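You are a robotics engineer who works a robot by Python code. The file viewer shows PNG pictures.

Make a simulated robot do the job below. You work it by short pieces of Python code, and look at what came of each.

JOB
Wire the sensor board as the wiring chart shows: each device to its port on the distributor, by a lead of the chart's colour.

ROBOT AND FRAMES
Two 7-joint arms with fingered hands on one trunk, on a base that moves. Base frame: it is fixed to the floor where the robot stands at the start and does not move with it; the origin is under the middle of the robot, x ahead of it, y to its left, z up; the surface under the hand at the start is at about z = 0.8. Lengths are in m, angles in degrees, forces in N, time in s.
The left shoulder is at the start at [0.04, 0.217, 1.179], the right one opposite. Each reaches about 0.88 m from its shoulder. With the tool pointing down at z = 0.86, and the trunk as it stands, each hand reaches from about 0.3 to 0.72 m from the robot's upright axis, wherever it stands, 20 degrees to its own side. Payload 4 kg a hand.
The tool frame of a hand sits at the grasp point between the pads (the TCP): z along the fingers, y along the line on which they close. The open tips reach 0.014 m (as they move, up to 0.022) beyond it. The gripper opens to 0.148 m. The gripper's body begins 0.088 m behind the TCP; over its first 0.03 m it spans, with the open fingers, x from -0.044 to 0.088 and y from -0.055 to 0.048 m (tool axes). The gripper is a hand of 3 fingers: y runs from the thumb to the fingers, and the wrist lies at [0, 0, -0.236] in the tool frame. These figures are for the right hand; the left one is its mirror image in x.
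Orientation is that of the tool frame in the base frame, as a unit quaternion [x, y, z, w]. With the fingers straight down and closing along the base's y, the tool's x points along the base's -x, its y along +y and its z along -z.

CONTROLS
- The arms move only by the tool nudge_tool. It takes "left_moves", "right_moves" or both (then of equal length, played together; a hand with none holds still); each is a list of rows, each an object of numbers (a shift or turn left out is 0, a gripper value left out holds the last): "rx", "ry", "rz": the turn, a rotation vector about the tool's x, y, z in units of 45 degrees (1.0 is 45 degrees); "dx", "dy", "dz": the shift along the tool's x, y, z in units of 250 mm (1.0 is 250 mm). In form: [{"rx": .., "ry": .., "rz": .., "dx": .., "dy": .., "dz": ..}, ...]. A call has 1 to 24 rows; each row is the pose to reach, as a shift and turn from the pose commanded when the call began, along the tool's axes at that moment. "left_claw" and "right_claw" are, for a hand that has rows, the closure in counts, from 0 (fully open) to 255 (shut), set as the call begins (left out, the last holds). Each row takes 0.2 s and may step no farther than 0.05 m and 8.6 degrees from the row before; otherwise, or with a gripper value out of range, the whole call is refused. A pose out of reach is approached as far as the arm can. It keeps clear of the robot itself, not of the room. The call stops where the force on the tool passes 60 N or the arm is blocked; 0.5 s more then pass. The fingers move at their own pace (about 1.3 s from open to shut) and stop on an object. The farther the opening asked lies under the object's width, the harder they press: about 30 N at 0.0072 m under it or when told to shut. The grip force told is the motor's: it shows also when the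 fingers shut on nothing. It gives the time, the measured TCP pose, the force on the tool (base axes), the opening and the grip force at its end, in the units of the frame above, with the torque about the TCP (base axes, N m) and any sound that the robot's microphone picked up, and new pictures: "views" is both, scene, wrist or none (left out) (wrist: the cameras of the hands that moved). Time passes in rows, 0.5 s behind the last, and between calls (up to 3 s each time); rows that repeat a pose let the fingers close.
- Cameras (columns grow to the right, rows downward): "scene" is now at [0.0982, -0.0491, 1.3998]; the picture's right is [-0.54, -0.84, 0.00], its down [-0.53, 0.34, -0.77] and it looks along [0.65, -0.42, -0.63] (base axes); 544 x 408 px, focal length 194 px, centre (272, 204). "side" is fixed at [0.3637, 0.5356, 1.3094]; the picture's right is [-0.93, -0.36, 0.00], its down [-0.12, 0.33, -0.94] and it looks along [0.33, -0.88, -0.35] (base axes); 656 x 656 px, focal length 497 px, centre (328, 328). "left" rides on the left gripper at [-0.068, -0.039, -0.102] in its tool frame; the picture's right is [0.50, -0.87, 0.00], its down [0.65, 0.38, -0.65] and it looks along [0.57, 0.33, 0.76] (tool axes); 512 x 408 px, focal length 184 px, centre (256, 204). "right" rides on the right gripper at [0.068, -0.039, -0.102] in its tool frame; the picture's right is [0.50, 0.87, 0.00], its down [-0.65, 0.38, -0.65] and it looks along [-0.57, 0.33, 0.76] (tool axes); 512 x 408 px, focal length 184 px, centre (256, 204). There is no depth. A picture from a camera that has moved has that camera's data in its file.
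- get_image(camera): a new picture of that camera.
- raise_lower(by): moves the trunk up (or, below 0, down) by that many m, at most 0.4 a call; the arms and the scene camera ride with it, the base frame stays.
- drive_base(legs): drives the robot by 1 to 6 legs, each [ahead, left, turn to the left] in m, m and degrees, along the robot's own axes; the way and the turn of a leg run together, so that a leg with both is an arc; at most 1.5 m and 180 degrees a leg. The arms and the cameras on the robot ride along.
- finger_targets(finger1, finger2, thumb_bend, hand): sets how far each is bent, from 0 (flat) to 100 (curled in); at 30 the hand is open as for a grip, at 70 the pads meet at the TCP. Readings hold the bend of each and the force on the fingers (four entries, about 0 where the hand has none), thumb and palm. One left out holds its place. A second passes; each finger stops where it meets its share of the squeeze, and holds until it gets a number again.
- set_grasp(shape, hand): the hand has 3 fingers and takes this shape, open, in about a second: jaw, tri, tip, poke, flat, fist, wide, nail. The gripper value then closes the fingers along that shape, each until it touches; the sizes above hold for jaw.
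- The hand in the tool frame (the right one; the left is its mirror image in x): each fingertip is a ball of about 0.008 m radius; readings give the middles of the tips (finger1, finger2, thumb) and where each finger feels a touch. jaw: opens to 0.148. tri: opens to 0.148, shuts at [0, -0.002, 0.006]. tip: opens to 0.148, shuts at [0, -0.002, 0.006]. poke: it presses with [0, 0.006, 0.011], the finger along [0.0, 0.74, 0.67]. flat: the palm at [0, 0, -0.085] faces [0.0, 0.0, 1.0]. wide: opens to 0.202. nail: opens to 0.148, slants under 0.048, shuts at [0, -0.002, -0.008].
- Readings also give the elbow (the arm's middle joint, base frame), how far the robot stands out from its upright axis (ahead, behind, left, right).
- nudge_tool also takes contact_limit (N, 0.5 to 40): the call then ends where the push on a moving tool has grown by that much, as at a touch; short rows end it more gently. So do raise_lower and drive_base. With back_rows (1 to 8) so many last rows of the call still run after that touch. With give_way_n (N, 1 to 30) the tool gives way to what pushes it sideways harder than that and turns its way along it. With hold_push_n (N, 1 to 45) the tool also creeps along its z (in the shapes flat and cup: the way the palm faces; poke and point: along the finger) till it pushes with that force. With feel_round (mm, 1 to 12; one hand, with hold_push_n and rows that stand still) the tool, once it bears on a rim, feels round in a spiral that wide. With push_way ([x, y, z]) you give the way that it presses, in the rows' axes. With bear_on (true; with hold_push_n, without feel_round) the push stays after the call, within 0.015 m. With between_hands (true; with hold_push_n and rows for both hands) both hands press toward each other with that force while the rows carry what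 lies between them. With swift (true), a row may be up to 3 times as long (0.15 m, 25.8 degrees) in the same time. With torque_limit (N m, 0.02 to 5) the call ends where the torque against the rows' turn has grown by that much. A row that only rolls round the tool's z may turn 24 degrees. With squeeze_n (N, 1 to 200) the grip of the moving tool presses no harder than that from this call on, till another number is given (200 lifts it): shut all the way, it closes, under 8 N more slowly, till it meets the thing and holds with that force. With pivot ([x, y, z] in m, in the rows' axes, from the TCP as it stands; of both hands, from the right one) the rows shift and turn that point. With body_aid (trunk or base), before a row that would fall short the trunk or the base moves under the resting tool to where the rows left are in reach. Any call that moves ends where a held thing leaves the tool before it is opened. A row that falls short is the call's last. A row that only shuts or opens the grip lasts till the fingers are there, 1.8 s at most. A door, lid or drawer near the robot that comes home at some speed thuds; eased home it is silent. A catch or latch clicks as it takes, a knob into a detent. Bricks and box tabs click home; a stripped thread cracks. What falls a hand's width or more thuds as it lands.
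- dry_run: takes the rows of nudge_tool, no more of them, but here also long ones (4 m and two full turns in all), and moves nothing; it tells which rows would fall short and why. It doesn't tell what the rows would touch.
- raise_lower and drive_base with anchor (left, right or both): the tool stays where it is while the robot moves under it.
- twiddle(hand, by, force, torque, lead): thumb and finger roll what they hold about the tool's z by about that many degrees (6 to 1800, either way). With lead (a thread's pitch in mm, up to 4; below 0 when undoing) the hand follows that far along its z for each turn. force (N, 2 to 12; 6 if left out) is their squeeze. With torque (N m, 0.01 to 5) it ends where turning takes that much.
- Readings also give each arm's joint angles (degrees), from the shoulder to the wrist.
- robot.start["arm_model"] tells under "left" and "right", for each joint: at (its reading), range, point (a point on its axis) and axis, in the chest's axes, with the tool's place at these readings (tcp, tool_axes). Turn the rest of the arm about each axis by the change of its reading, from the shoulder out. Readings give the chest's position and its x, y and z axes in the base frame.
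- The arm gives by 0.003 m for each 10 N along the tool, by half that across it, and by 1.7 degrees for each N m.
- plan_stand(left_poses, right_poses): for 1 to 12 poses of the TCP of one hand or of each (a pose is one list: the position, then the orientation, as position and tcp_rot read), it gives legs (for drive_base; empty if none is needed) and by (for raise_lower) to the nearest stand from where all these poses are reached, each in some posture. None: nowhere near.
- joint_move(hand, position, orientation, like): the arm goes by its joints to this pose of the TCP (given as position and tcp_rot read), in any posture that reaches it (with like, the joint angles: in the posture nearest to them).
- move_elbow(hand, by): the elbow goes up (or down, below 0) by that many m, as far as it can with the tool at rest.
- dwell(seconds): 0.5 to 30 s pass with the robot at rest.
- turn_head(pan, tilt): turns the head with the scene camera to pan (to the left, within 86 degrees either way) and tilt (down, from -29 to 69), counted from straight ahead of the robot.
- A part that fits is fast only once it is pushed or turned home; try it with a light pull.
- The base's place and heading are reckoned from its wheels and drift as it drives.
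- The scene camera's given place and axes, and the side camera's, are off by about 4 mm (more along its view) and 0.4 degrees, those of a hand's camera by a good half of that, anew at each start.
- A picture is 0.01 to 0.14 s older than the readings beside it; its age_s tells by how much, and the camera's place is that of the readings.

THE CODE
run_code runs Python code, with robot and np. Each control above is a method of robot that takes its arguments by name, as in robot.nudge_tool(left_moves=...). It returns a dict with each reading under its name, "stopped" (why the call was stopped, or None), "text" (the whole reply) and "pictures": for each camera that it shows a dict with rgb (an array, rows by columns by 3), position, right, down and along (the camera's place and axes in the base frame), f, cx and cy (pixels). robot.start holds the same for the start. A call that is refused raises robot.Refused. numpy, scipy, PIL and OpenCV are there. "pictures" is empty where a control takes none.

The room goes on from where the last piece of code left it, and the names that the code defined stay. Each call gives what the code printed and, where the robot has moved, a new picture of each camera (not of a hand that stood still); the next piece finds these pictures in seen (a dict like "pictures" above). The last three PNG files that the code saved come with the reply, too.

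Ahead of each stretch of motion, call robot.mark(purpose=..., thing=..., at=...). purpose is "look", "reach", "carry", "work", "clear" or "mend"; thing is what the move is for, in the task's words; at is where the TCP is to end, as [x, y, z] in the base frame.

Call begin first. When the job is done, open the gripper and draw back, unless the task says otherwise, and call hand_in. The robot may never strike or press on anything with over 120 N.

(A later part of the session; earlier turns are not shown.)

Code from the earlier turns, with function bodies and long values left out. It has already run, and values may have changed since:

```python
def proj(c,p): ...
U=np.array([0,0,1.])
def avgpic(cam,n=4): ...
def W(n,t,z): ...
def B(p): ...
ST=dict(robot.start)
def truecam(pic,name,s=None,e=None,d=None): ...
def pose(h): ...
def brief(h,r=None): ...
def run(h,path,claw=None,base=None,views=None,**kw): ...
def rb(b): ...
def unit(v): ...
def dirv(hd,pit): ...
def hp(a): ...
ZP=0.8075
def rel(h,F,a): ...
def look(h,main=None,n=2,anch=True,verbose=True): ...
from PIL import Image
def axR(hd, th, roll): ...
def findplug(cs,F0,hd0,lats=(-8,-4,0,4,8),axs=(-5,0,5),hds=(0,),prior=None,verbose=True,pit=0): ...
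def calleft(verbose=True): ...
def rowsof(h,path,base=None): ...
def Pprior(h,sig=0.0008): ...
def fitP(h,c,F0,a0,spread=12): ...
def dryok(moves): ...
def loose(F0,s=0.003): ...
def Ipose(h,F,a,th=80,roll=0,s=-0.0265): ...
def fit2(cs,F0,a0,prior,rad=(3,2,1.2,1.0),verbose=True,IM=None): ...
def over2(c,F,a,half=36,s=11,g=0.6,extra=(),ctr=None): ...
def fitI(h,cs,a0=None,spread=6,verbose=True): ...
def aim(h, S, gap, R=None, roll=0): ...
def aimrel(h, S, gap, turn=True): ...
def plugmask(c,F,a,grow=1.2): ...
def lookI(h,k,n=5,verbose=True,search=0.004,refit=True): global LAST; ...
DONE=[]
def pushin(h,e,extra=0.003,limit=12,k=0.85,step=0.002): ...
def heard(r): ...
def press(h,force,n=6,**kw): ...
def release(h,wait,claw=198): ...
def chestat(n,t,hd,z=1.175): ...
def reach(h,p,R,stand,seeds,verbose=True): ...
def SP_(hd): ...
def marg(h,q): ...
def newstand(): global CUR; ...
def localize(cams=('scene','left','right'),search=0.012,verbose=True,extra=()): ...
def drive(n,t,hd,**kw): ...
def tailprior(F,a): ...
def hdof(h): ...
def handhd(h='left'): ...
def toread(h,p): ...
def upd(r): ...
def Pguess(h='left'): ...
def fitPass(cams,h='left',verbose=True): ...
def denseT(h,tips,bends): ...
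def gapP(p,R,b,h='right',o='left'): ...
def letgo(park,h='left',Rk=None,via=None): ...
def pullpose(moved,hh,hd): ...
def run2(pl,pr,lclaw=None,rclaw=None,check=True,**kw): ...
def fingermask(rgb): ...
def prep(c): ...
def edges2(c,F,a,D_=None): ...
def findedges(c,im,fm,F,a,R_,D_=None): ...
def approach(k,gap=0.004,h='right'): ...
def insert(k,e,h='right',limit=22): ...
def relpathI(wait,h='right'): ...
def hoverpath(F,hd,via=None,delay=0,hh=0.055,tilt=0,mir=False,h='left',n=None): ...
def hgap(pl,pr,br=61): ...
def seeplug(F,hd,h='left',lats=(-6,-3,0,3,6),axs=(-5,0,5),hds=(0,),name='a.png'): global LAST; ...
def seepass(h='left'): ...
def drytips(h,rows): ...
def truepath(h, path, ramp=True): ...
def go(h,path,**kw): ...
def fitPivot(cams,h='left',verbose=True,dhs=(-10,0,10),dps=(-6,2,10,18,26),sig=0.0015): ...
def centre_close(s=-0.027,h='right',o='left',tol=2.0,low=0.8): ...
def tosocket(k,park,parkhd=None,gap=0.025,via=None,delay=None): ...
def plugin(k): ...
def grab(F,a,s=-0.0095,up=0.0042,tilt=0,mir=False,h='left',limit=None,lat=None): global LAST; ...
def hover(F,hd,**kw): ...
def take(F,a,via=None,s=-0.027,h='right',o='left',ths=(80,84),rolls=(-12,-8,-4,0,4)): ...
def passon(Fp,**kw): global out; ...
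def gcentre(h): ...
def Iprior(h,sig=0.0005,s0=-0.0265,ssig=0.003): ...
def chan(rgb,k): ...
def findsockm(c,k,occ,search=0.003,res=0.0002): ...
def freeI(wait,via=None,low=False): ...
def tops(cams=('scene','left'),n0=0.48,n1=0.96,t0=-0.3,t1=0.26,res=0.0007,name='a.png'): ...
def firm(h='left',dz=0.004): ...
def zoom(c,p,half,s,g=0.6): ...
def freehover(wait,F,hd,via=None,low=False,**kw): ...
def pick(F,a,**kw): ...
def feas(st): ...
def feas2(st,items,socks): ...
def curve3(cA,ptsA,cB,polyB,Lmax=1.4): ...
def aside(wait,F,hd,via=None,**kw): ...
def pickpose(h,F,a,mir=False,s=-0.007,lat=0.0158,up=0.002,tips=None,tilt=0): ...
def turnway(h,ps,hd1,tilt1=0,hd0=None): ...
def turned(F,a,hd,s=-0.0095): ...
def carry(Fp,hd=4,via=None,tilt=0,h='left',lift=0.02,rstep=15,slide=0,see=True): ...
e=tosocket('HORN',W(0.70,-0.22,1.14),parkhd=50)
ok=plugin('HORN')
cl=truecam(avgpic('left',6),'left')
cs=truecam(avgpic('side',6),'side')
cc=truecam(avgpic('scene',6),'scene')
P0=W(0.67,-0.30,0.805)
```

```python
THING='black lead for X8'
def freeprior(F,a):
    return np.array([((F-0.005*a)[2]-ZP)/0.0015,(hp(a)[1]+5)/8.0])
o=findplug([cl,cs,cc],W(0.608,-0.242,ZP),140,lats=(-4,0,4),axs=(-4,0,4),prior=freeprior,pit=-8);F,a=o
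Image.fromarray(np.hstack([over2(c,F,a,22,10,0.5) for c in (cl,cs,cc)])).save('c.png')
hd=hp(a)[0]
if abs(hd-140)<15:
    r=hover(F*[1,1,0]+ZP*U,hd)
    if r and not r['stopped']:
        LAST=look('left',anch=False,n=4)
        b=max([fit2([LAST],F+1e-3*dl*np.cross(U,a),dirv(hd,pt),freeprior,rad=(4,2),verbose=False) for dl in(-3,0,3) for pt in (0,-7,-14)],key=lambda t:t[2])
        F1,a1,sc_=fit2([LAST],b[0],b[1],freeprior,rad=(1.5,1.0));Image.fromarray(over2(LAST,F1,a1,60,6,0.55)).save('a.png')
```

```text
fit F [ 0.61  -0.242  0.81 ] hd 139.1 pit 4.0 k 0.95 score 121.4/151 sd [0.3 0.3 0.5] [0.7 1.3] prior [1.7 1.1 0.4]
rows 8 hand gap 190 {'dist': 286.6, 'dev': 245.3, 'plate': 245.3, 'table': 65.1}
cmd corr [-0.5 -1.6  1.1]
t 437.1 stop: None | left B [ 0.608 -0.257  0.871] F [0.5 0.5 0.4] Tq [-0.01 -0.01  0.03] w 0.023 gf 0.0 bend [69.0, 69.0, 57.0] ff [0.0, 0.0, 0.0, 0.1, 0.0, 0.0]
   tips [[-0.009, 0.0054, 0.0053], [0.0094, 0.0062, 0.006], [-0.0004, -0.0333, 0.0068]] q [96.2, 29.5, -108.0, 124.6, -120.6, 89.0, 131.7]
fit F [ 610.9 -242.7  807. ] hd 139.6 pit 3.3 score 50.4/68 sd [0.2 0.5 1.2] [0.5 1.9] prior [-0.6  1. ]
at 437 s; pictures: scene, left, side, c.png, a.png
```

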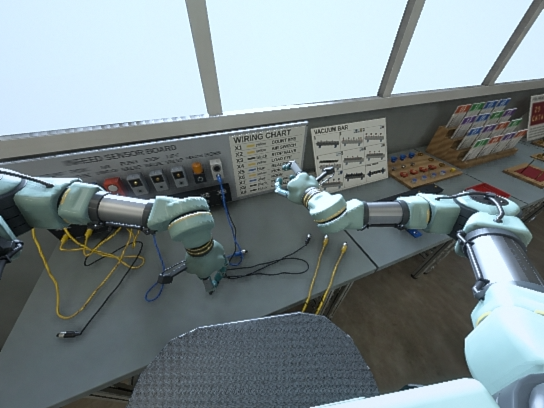

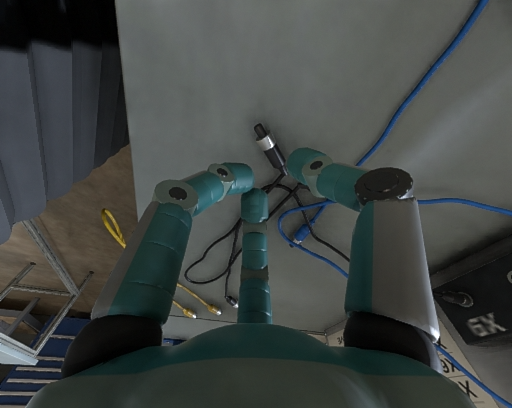

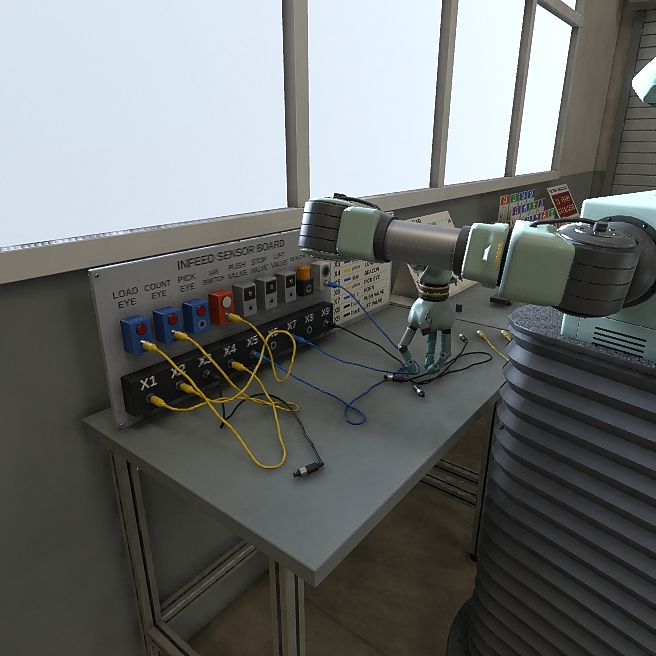

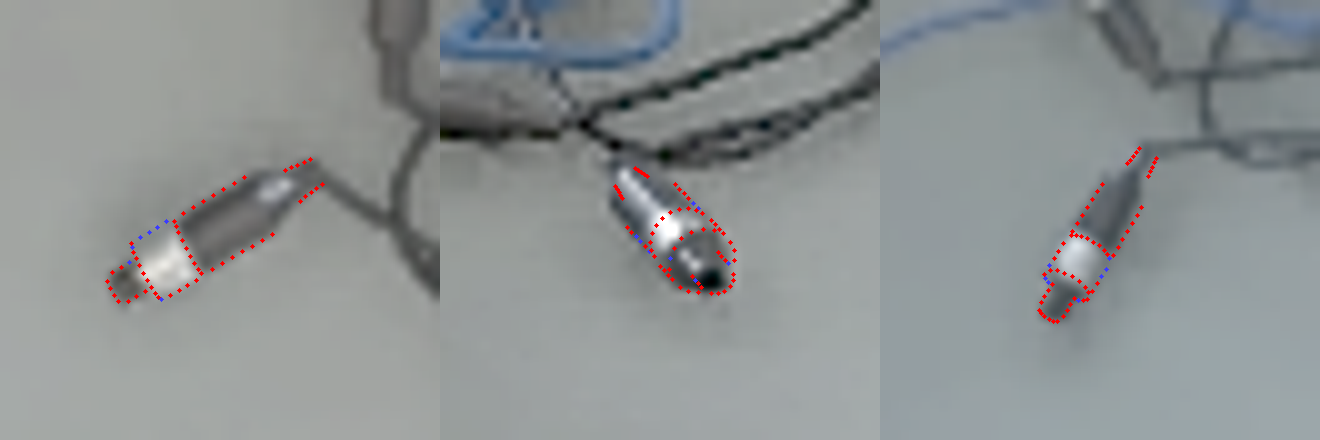

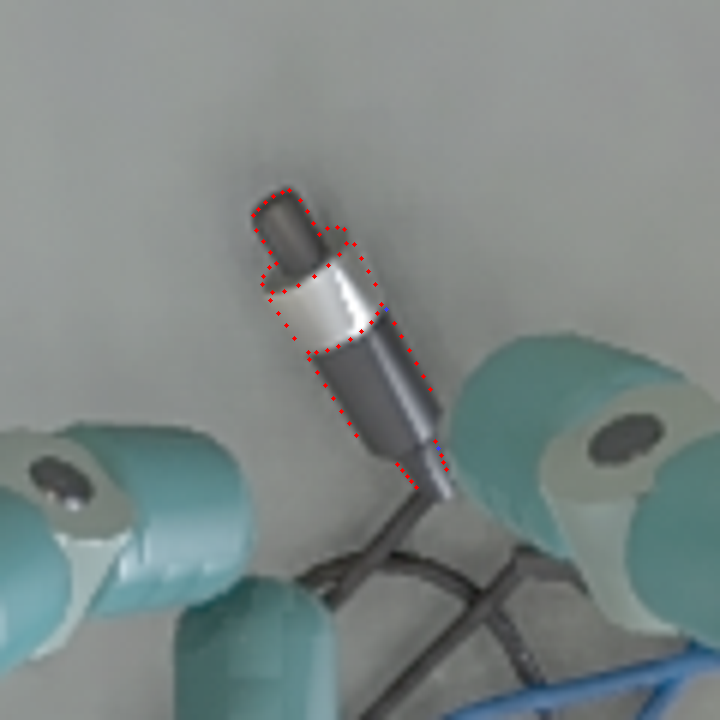

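```python
F1=F1*[1,1,0]+(ZP+0.0002)*U;a1=dirv(hp(a1)[0],0)
ok=pick(F1,a1,up=0.0046)
if ok:
    out=carry(W(0.765,-0.235,0.945),hd=3,lift=0.025,via=[W(0.63,-0.25,0.90),W(0.70,-0.24,0.945)])
```

```text
cmd corr [-0.9  0.8  0.2]
t 438.5 stop: None | left B [ 0.609 -0.256  0.819] F [ 0.6 -0.8  0. ] Tq [-0.01  0.01  0.01] w 0.023 gf 0.1 bend [69.0, 69.0, 57.0] ff [0.0, 0.0, 0.0, 0.0, 0.1, 0.1]
   tips [[-0.009, 0.0054, 0.0053], [0.0094, 0.0062, 0.006], [-0.0004, -0.0333, 0.0068]] q [90.1, 29.1, -111.0, 122.0, -126.3, 86.1, 133.1]
t 439.9 stop: None | left B [ 0.609 -0.255  0.82 ] F [0.  0.9 0.9] Tq [-0.02  0.    0.  ] w 0.0127 gf 4.6 bend [68.0, 68.0, 66.0] ff [2.2, 1.9, 0.0, 0.0, 4.7, 0.0]
   tips [[-0.0095, 0.0071, 0.0073], [0.0086, 0.0066, 0.006], [-0.0002, -0.0193, 0.0074]] q [90.1, 29.1, -110.9, 122.0, -126.3, 86.2, 133.1]
[[-0.0077, 0.0012, 0.0083], [0.0083, 0.0007, 0.0089], [-0.0001, -0.0134, 0.0084]]
pick True
rows 13 hand gap 190 {'dist': 174.5, 'dev': 109.3, 'plate': 143.9, 'table': 16.6}
cmd corr [ 0.8 -0.6  0.6]
t 443.3 stop: None | left B [ 0.757 -0.229  0.954] F [ 0.2 -0.2 -0.5] Tq [-0.02 -0.02 -0.02] w 0.0115 gf 6.9 bend [68.0, 68.0, 66.0] ff [3.6, 3.2, 0.0, 0.1, 7.2, 0.1]
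   tips [[-0.0087, 0.0056, 0.0059], [0.0085, 0.0058, 0.0071], [-0.0007, -0.0171, 0.0078]] q [112.9, 30.1, -119.2, 95.9, -96.1, 85.0, -39.9]
[[-0.0073, 0.0016, 0.0078], [0.008, 0.0, 0.0093], [0.0007, -0.0129, 0.0086]] []
fit F [ 765.  -235.8  944.6] hd 6.4 pit 3.4 score 28.0/68 sd [0.5 0.4 1. ] [0.6 1.4] prior [-0.1 -0.1  0.9 -0.1]
[[1.5, 11.3, 3.7], [-15.7, 12.5, 3.4], [-8.0, -10.9, 2.3]]
at 443 s; pictures: scene, left, side, b.png, c.png
```

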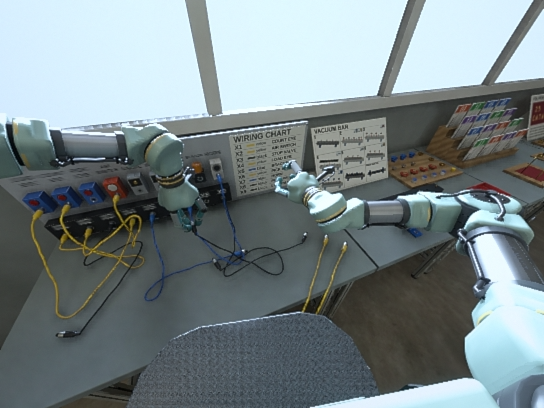

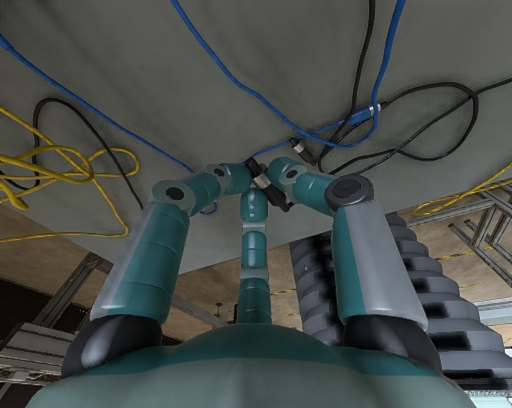

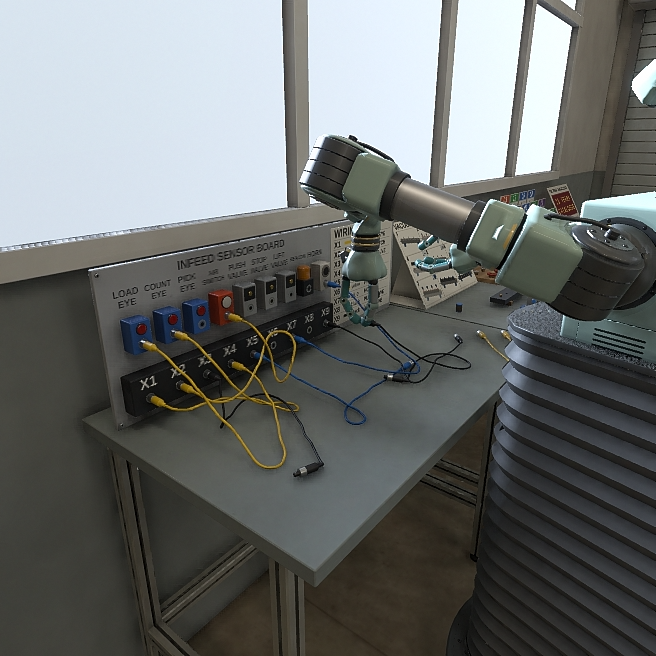

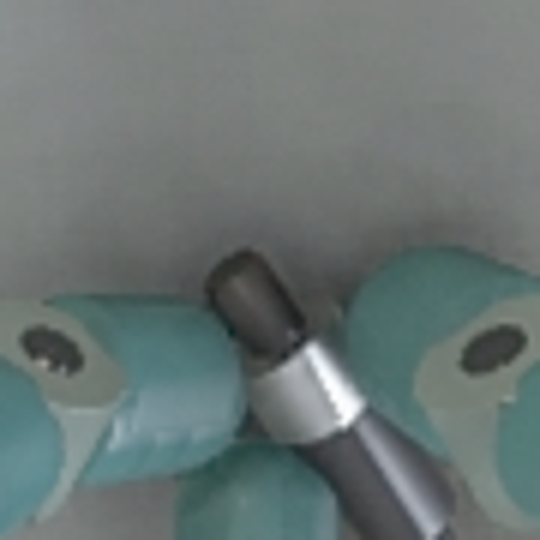

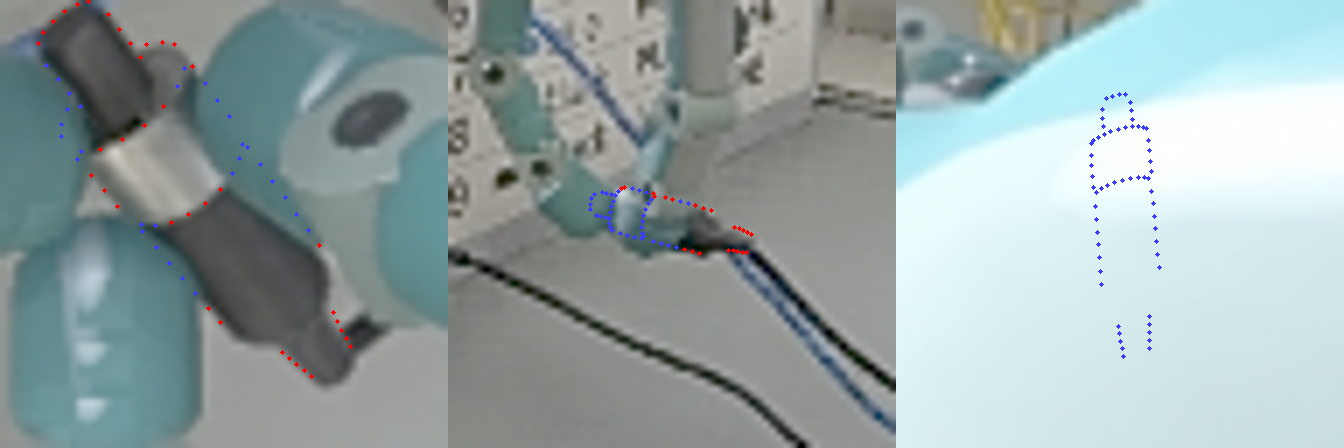

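```python
cl=truecam(avgpic('left',6),'left');cs=truecam(avgpic('side',6),'side');cc=truecam(avgpic('scene',6),'scene')
F,a=out;tail=F-0.045*a;print(B(tail),proj(cs,tail),proj(cc,tail))
P0=W(0.70,-0.30,0.88)
print(proj(cs,P0),proj(cc,P0))
Image.fromarray(np.hstack([zoom(cs,P0,50,7,0.5),zoom(cc,P0,50,7,0.5)])).save('a.png')
```

```text
[ 0.72  -0.241  0.942] [380.108 324.791] [195.907 234.231]
[400.866 345.418] [221.661 246.445]
at 443 s; pictures: a.png
```

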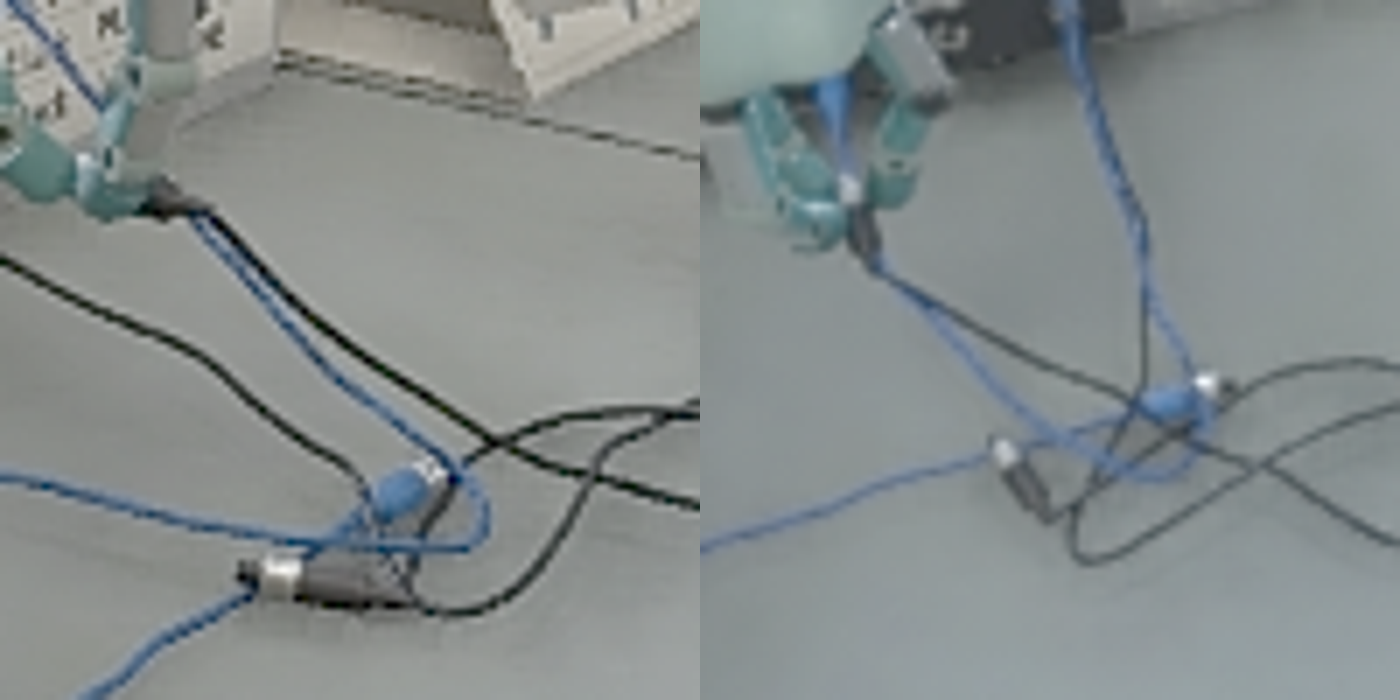

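```python
sp=[(350+x/7,295+y/7) for x,y in [(210,213),(240,243),(290,300),(350,352),(420,397),(490,440),(550,468)]]
pc=[(171+(x-700)/7,196+y/7) for x,y in [(878,270),(920,298),(980,335),(1050,365),(1130,395),(1200,445),(1260,470),(1330,510)]]
curve3(cs,sp,cc,pc)
curve3(cc,pc[:6],cs,sp)
```

```text
(380.0, 325.42857142857144) [ 0.721 -0.242  0.94 ] 0.2
(384.2857142857143, 329.7142857142857) [ 0.716 -0.251  0.929] 0.2
(391.42857142857144, 337.85714285714283) [ 0.707 -0.268  0.907] 0.2
(400.0, 345.2857142857143) [ 0.697 -0.291  0.884] 0.0
(410.0, 351.7142857142857) [ 0.687 -0.32   0.861] 0.1
(420.0, 357.85714285714283) [ 0.671 -0.341  0.843] 0.1
(428.57142857142856, 361.8571428571429) [ 0.657 -0.358  0.831] 0.1
(196.42857142857142, 234.57142857142856) [ 0.721 -0.242  0.94 ] 0.1
(202.42857142857142, 238.57142857142856) [ 0.714 -0.254  0.924] 0.1
(211.0, 243.85714285714286) [ 0.704 -0.273  0.902] 0.1
(221.0, 248.14285714285714) [ 0.695 -0.297  0.879] 0.2
(232.42857142857144, 252.42857142857144) [ 0.683 -0.327  0.856] 0.1
(242.42857142857144, 259.57142857142856) [ 0.66  -0.351  0.836] 0.1
at 443 s; pictures: none, as the robot has not moved
```

```python
ok=take(*out,rolls=(4,8),via=[(W(0.735,-0.38,1.02),axR(6,80,0)),(W(0.675,-0.29,0.985),axR(6,80,3))]);print(ok)
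```

```text
th,roll (84, 4) rows 13 gap 3.2 (np.float64(0.7), 40, 64)
cmd corr [-0.8 -0.2  1.2]
t 447.3 stop: None | right B [ 0.732 -0.24   0.941] F [ 0.1 -0.5  0.3] Tq [ 0.03  0.02 -0.04] w 0.0326 gf 0.0 bend [61.0, 61.0, 61.0] ff [0.0, 0.0, 0.0, 0.0, 0.0, 0.0]
   tips [[0.0204, 0.0119, 0.0058], [-0.0211, 0.0121, 0.0059], [0.0003, -0.0243, 0.0057]] q [64.8, 0.8, -106.6, 110.6, 10.5, -116.3, -49.6]
fit F [ 762.4 -231.5  947.6] hd 14.4 pit 8.1 score 15.7/72 sd [1.5 0.6 1. ] [0.9 1.4] prior [-0.1 -1.3 -0.1  1.7]
[[-29.6, -23.4, -11.3], [-24.2, 17.6, -15.3], [-21.1, -1.0, 22.5]] mean [-25.   -2.3  -0.6]
t 447.9 stop: None | right B [ 0.73  -0.239  0.942] F [ 0.2  0.1 -0.2] Tq [ 0.02  0.01 -0.01] w 0.0326 gf 0.1 bend [61.0, 61.0, 61.0] ff [0.0, 0.1, 0.1, 0.0, 0.0, 0.0]
   tips [[0.0204, 0.0119, 0.0058], [-0.0211, 0.0121, 0.0059], [0.0003, -0.0243, 0.0057]] q [64.4, 0.7, -106.5, 110.9, 10.5, -116.9, -49.8]
fit F [ 765.2 -233.2  943.4] hd 7.1 pit 4.7 score 20.6/72 sd [1.4 0.5 0.6] [1.1 0.9] prior [-0.3 -0.6  1.9  0.7]
[[-32.0, -22.4, -8.3], [-31.7, 19.0, -11.5], [-28.3, 0.2, 26.2]] mean [-30.7  -1.1   2.9]
t 448.4 stop: None | right B [ 0.734 -0.237  0.941] F [ 0.7 -1.   0.6] Tq [0.02 0.02 0.  ] w 0.0326 gf 0.1 bend [61.0, 61.0, 61.0] ff [0.1, 0.0, 0.0, 0.0, 0.1, 0.1]
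   tips [[0.0204, 0.0119, 0.0058], [-0.0211, 0.0121, 0.0059], [0.0003, -0.0243, 0.0057]] q [64.5, 0.3, -106.7, 109.9, 10.3, -116.2, -49.6]
fit F [ 760.8 -227.5  946.8] hd 17.5 pit 7.0 score 14.8/72 sd [1.6 0.4 0.6] [0.6 0.8] prior [-0.  -3.2  0.2  1.8]
[[-28.9, -21.2, -13.9], [-21.2, 19.4, -18.0], [-19.8, 0.9, 19.9]] mean [-23.3  -0.3  -3.2]
not closed
False
at 448 s; pictures: scene, right, side, a.png
```

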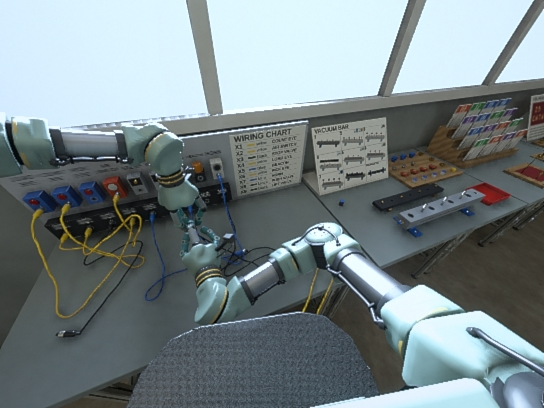

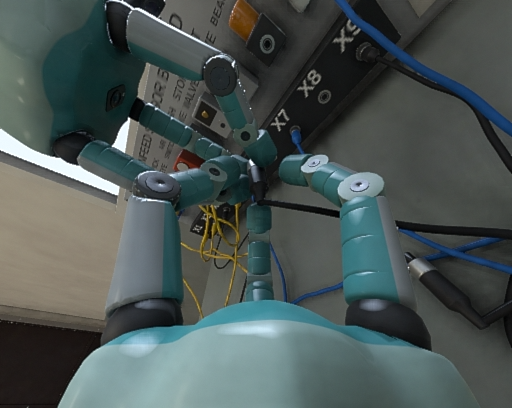

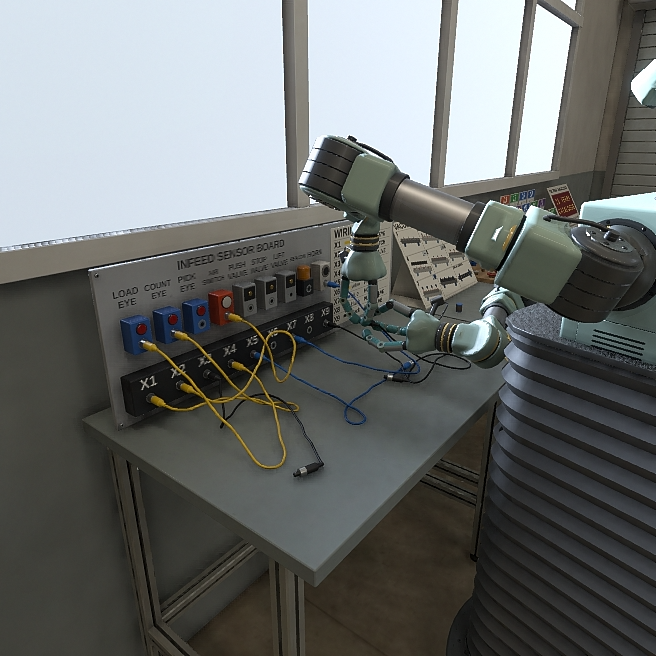

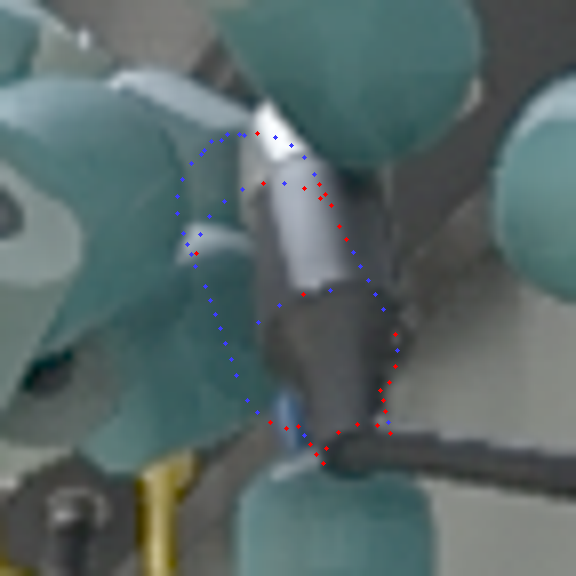

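```python
cl=look('left',anch=False,n=5);cr=look('right',anch=False,n=5);cs=truecam(avgpic('side',4),'side')
Fa,aa=fitPass([cl]);print(rel('right',Fa,aa).tolist(),rel('right',Fa,aa).mean(0))
Fb,ab,sb=fit2([cr],Fa,aa,lambda F,a:np.r_[(F-0.0095*a-(Fa-0.0095*aa))/0.0015,(a-aa)/0.03],rad=(2,1.2,1.0))
print(rel('right',Fb,ab).tolist(),rel('right',Fb,ab).mean(0))
Image.fromarray(np.hstack([over2(cl,Fa,aa,36,7,0.5),over2(cr,Fa,aa,36,7,0.4),over2(cr,Fb,ab,36,7,0.4)])).save('a.png')
```

```text
fit F [ 766.8 -235.   946. ] hd 5.7 pit 7.8 score 21.0/68 sd [0.6 0.5 1.2] [0.7 1.9] prior [-0.1 -0.   0.9 -0.2]
[[-29.3, -18.2, -12.6], [-29.9, 23.2, -15.7], [-24.2, 4.5, 21.7]] [-27.8     3.167  -2.2  ]
fit F [ 765.8 -234.3  945.6] hd 5.0 pit 7.3 score 15.8/72 sd [1.2 0.7 0.7] [1.  0.9] prior [-0.5  0.8 -0.2 -0.1 -0.4 -0.3]
[[-28.0, -19.4, -12.6], [-29.1, 22.0, -15.6], [-23.4, 3.3, 21.8]] [-26.833   1.967  -2.133]
at 448 s; pictures: a.png
```

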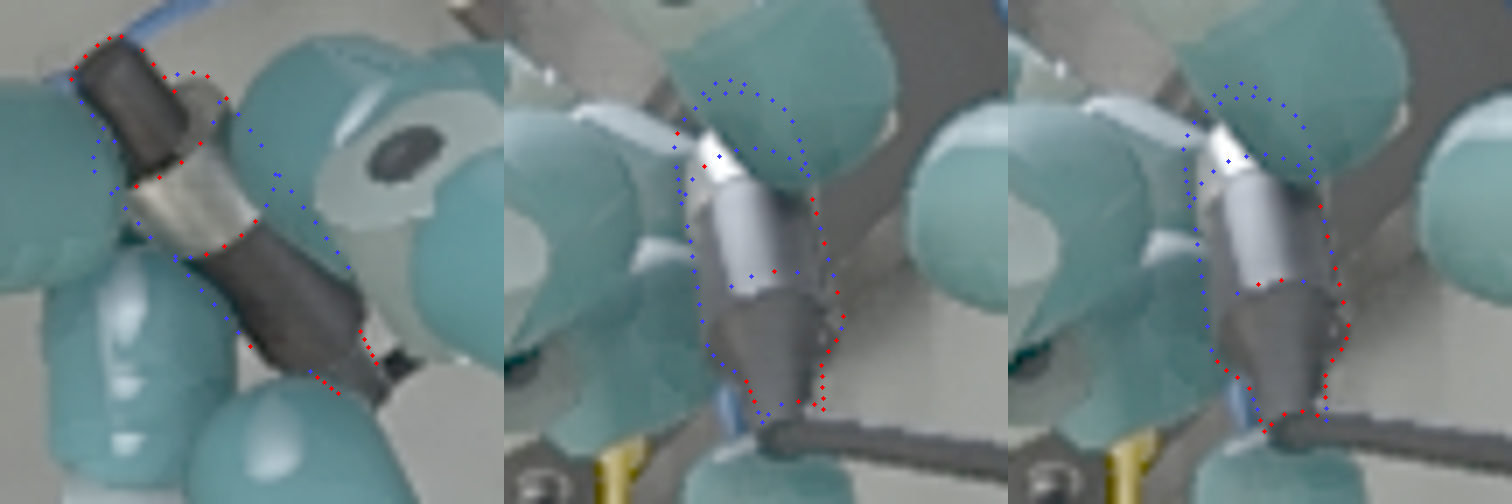

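```python
def closeI(h='right',o='left'):
    r=run(h,[pose(h)],claw=255,squeeze_n=25);print(ST.get(h+'_touch'));brief(o)
    t=np.array(ST[h+'_fingertips']);rr=np.hypot(t[:,0],t[:,1])*1e3;print('tip radii',rr.round(1))
    return min(np.array(ST[h+'_finger forces'])[[0,1,4]])>9 and rr.min()>9.3 and rr.max()<15.3
p,R=pose('right');l=unit(np.cross(U,ab));d=1e-3*(-2.0*l+1.3*np.cross(ab,l)+0.3*ab);print(gapP(p+d,R,61),gapP(p+d,R,67.5))
r=run('right',[(p+d,R)])
ok=closeI();print(ok)
cr=look('right',anch=False,n=3);Image.fromarray(over2(cr,Fb,ab,36,8,0.4)).save('a.png')
```

```text
(np.float64(3.4), 38, 64) (np.float64(1.0), 40, 64)
t 449.0 stop: None | right B [ 0.734 -0.238  0.941] F [0.2 0.5 0.4] Tq [-0.02 -0.01  0.01] w 0.0326 gf 0.0 bend [61.0, 61.0, 61.0] ff [0.0, 0.0, 0.0, 0.1, 0.0, 0.0]
   tips [[0.0204, 0.0119, 0.0058], [-0.0211, 0.0121, 0.0059], [0.0003, -0.0243, 0.0057]] q [64.8, 0.5, -106.6, 110.0, 10.3, -115.9, -49.6]
t 450.5 stop: None | right B [ 0.734 -0.239  0.941] F [1.  0.  0.1] Tq [0.01 0.01 0.03] w 0.0111 gf 17.9 bend [68.0, 67.0, 67.0] ff [15.1, 16.2, 0.0, 0.0, 15.7, 0.0]
   tips [[0.0105, 0.0045, 0.0059], [-0.0115, 0.0072, 0.0058], [-0.0003, -0.0141, 0.0047]] q [64.8, 0.6, -106.6, 110.0, 10.3, -115.9, -49.6]
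[[0.0062, 0.0035, 0.0047], [-0.0069, 0.004, 0.0059], [0.0001, -0.0081, 0.0055]]
t 450.5 stop: None | left B [ 0.758 -0.229  0.955] F [-0.6 -0.2 -1.3] Tq [0.03 0.02 0.  ] w 0.0115 gf 6.9 bend [68.0, 68.0, 66.0] ff [3.4, 3.3, 0.0, 0.0, 7.2, 0.0]
   tips [[-0.0087, 0.0056, 0.0059], [0.0085, 0.0058, 0.0071], [-0.0007, -0.0171, 0.0078]] q [113.1, 30.0, -119.1, 95.8, -96.0, 85.2, -40.0]
tip radii [11.4 13.6 14.1]
True
at 450 s; pictures: scene, right, side, a.png
```

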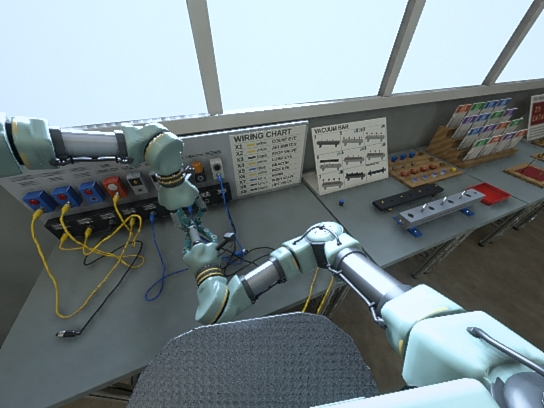

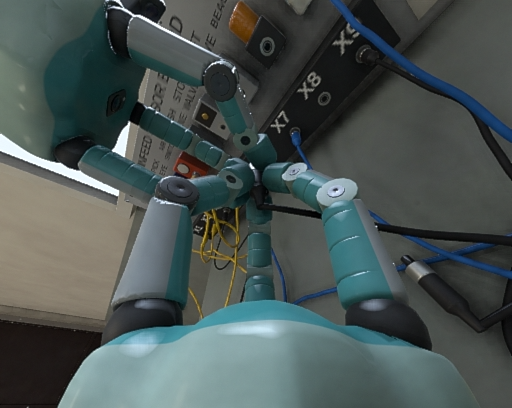

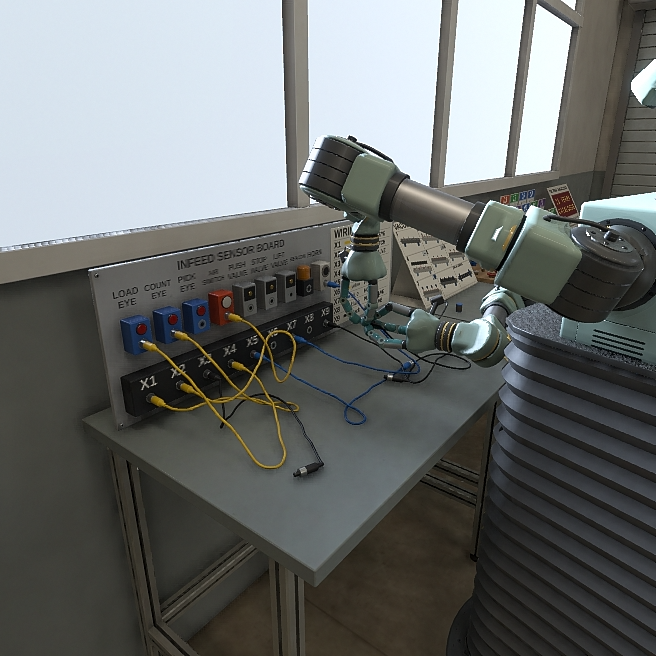

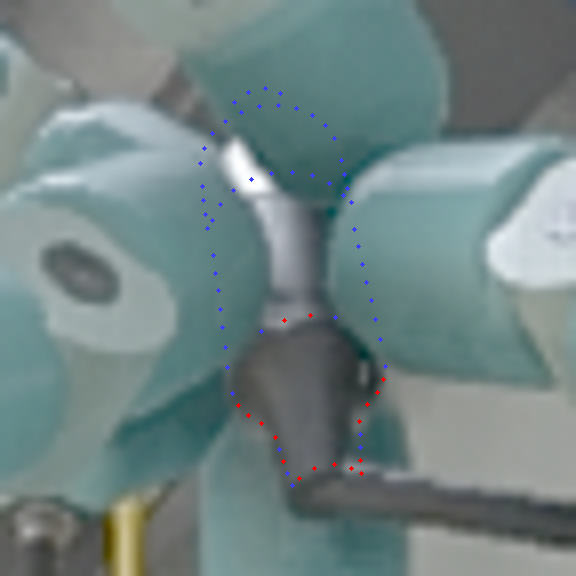

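```python
Rr=pose('right')[1]
e=tosocket('X8',W(0.72,-0.20,1.12),parkhd=-25,via=[(W(0.81,-0.255,0.905),axR(2,84,2))]);print(e)
```

```text
t 453.7 stop: None | left B [ 0.765 -0.226  0.984] F [0.1 0.  0.5] Tq [ 0.02 -0.03  0.  ] w 0.023 gf 0.1 bend [69.0, 69.0, 57.0] ff [0.0, 0.1, 0.0, 0.1, 0.0, 0.0]
   tips [[-0.0076, 0.0045, 0.0063], [0.0088, 0.0031, 0.0057], [-0.0002, -0.0323, 0.0059]] q [116.0, 29.9, -118.8, 93.4, -94.2, 88.7, -44.3]
fit F [ 764.8 -233.6  943.2] hd 5.1 pit 1.5 score 22.6/72 sd [0.7 0.3 0.3] [0.6 0.6] prior [-0.4 -1.3  0. ]
  in tool: F [-0.5 -1.3 32.1] a [ 0.023 -0.043  0.999] tip [-0.3 -1.7 41.7]
cmd corr [-0.2 -1.1 -0.5]
delay 2 gap 51 {'dist': 51.4, 'dev': 89.8, 'plate': 87.4, 'table': 16.0}
t 456.1 stop: None | left B [ 0.722 -0.2    1.119] F [ 0.5  1.1 -0.7] Tq [0.01 0.   0.03] w 0.0231 gf 0.2 bend [69.0, 69.0, 57.0] ff [0.0, 0.1, 0.1, 0.0, 0.0, 0.0]
   tips [[-0.0076, 0.0045, 0.0063], [0.0088, 0.0031, 0.0057], [-0.0002, -0.0323, 0.0059]] q [132.2, 33.3, -116.7, 95.9, -88.6, 104.3, -80.7]
t 456.1 stop: None | right B [ 0.892 -0.288  0.86 ] F [-0.1  0.1  0. ] Tq [ 0.04  0.01 -0.02] w 0.011 gf 17.8 bend [69.0, 67.0, 67.0] ff [16.9, 17.7, 0.1, 0.0, 16.4, 0.1]
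   tips [[0.0098, 0.0049, 0.0049], [-0.0115, 0.0072, 0.0058], [0.0002, -0.0125, 0.0045]] q [69.2, -5.3, -115.6, 68.9, 1.6, -81.4, -41.3]
fit F [ 923.6 -287.4  861.3] hd 0.3 pit 0.6 score 21.6/72 sd [0.7 0.2 0.4] [0.6 0.5] prior [-0.2 -1.4  0.4]
  in tool: F [-0.8 -1.6 30.9] a [ 0.017 -0.059  0.998] tip [-0.6 -2.2 40.5]
anchor BEACON(0.96 0.0 -0.2) shift [-0.  -0.   0.2]
tip-socket [-25.7  -1.    0.7] hd,pit [0.3 0.6]
[-25.652  -0.958   0.714]
at 456 s; pictures: scene, right, left, side, c.png, b.png
```

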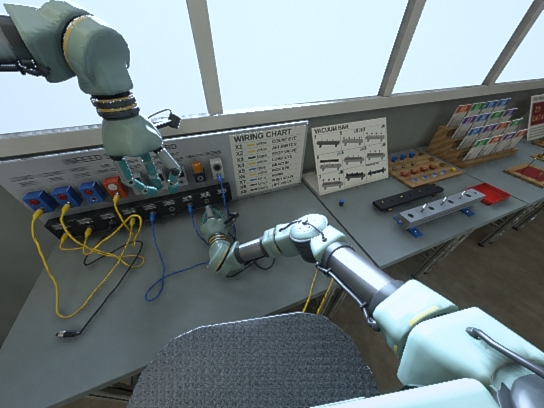

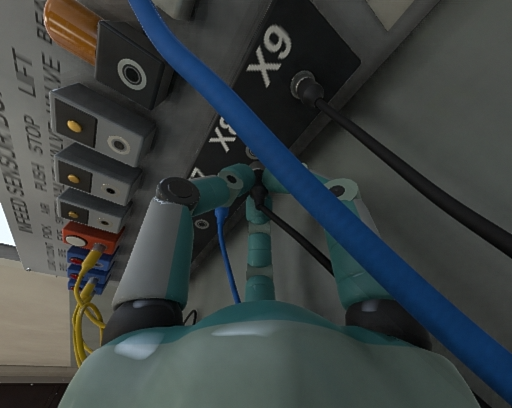

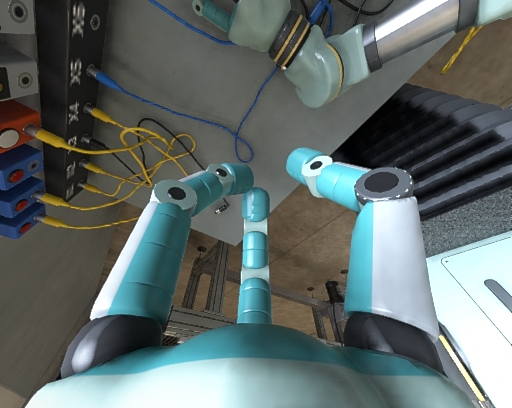

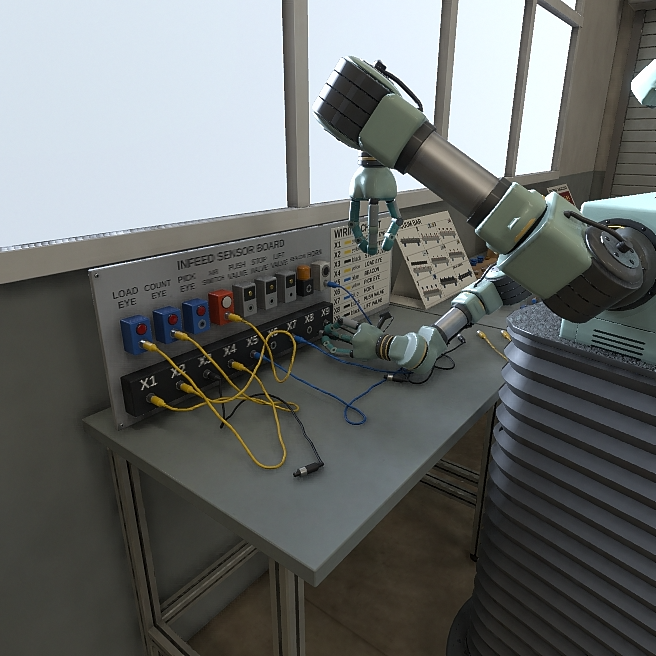

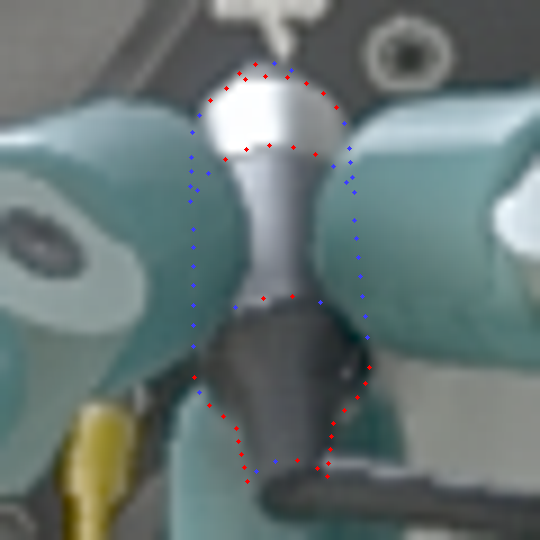

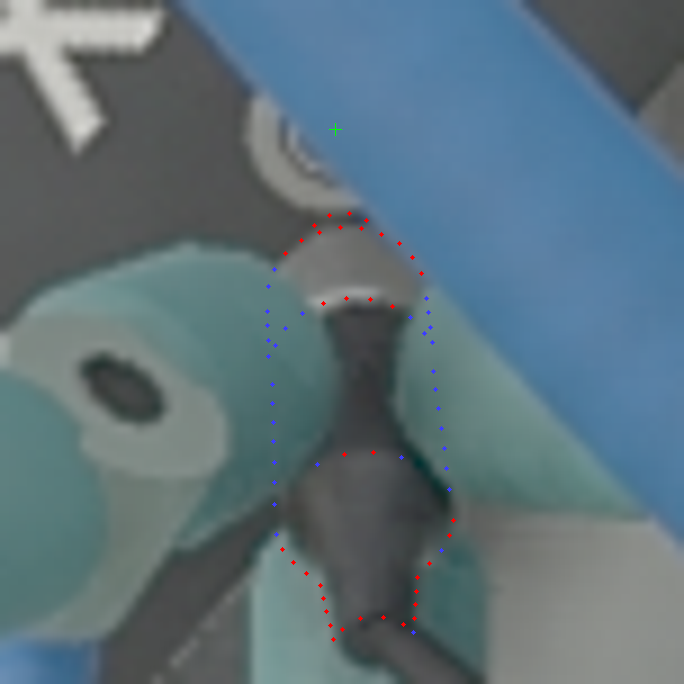

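```python
e=approach('X8');print(e)
```

```text
t 457.6 stop: None | right B [ 0.914 -0.286  0.861] F [-0.2 -0.6 -1. ] Tq [0.   0.03 0.  ] w 0.011 gf 18.2 bend [69.0, 67.0, 67.0] ff [16.9, 17.4, 0.0, 0.1, 16.4, 0.0]
   tips [[0.0098, 0.0049, 0.0049], [-0.0115, 0.0072, 0.0058], [0.0002, -0.0125, 0.0045]] q [69.8, -7.8, -116.4, 62.0, 0.8, -75.3, -41.5]
anchor X8(0.92 0.0 0.0) BEACON(0.95 0.0 0.8) shift [ 0.8  0.4 -0.3]
tip-socket [-3.7  1.4 -0.1] hd,pit [0.5 0. ]
[-3.654  1.351 -0.082]
at 458 s; pictures: scene, right, side, a.png
```

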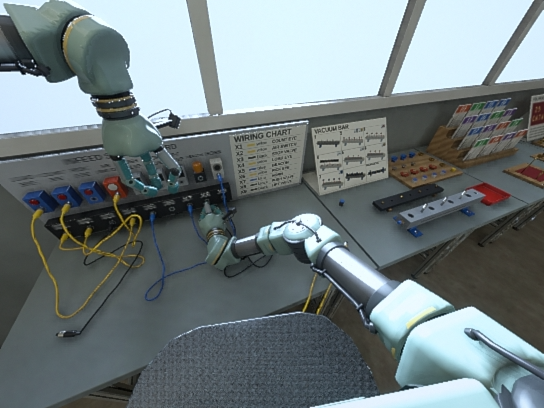

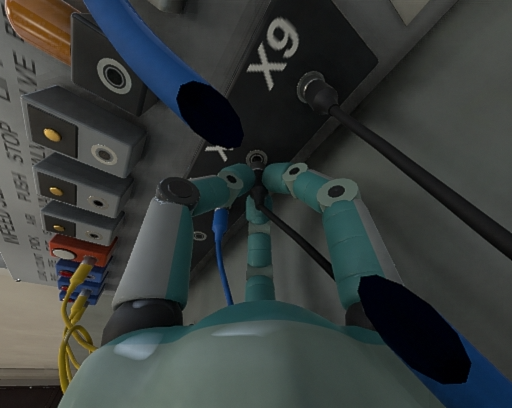

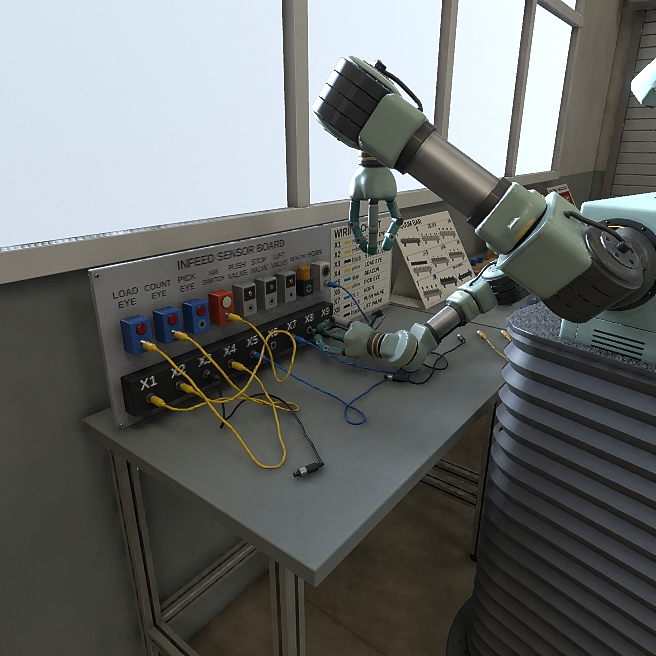

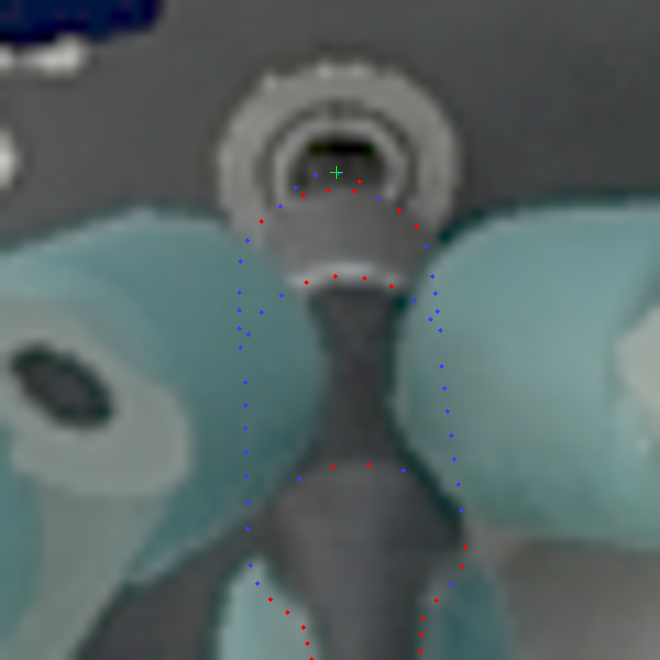

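```python
ok,e2=insert('X8',e)
if ok:DONE.append('X8')
print(ok,DONE)
```

```text
t 459.8 stop: None | right B [ 0.929 -0.287  0.86 ] F [-19.5  -2.7   2.4] Tq [ 0.01 -0.01 -0.03] w 0.0117 gf 25.1 bend [69.0, 68.0, 67.0] ff [27.9, 26.2, 0.0, 0.0, 28.7, 0.0]
   tips [[0.0098, 0.0049, 0.0049], [-0.0106, 0.0072, 0.0039], [-0.0001, -0.0123, 0.005]] q [69.7, -10.1, -117.4, 55.1, -0.7, -69.6, -41.1]
['heard: snap']
anchor STOP(0.99 3.4 -1.0) shift [ 0.9 -0.9  1.1]
tip-socket [10.4  1.4 -0.1] hd,pit [0.5 0. ]
True ['X1', 'X3', 'X4', 'COUNT', 'X2', 'AIR', 'LOAD', 'X5', 'X7', 'X9', 'HORN', 'X8']
at 460 s; pictures: scene, right, side, b.png
```

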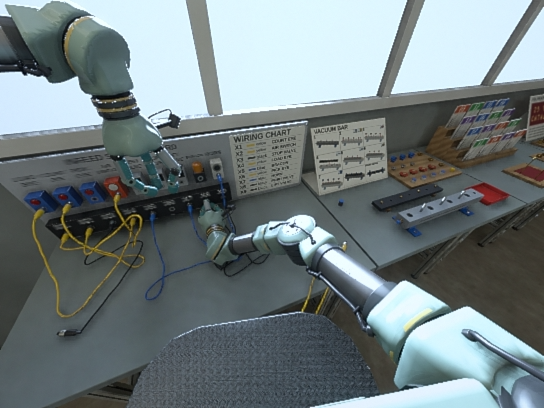

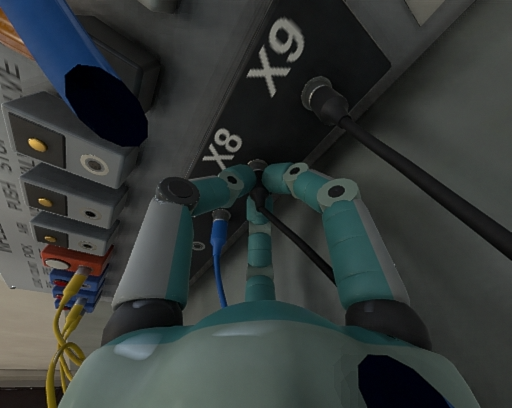

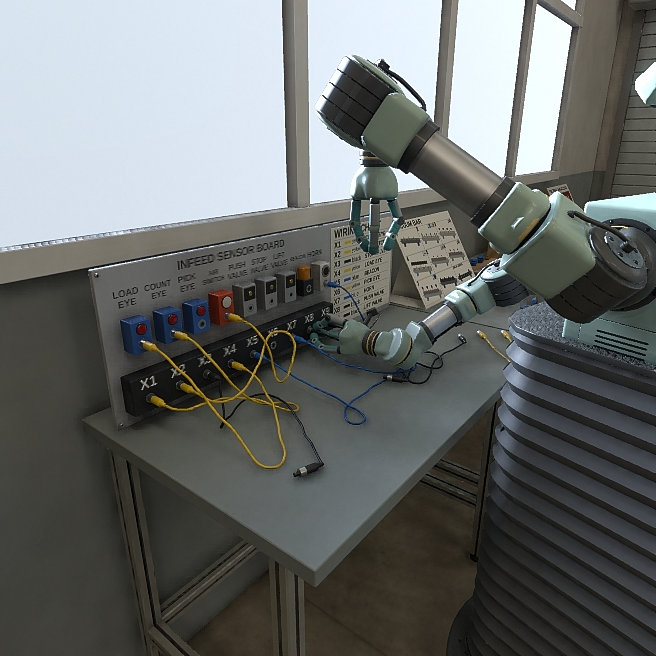

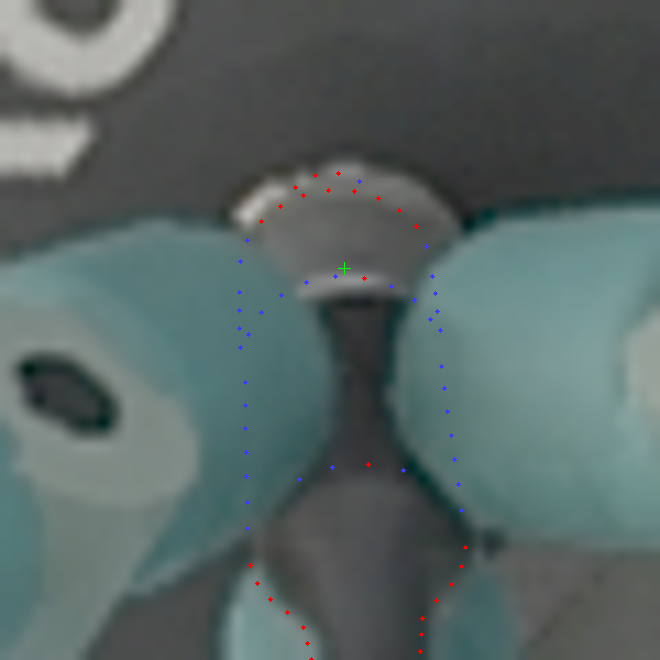

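```python
r=freeI((W(0.77,-0.58,1.03),axR(0,80,0)),via=[(W(0.785,-0.29,0.96),axR(2,81,0)),(W(0.765,-0.38,1.015),axR(0,80,0))])
tops(('scene','left'),0.44,0.90,-0.76,-0.02,res=0.001,name='t1.png')
```

```text
cmd corr [-7.6 -0.6 -0.7]
t 463.8 stop: None | right B [ 0.766 -0.58   1.031] F [-0.2 -0.9 -0.3] Tq [-0.02 -0.01 -0.01] w 0.0324 gf 0.1 bend [61.0, 61.0, 61.0] ff [0.0, 0.1, 0.0, 0.1, 0.0, 0.0]
   tips [[0.0213, 0.0127, 0.0062], [-0.021, 0.012, 0.0064], [-0.0001, -0.0251, 0.006]] q [86.5, 51.2, -102.8, 125.7, 13.8, -71.7, -62.7]
hand gap 93 []
at 464 s; pictures: scene, right, side, t1.png
```

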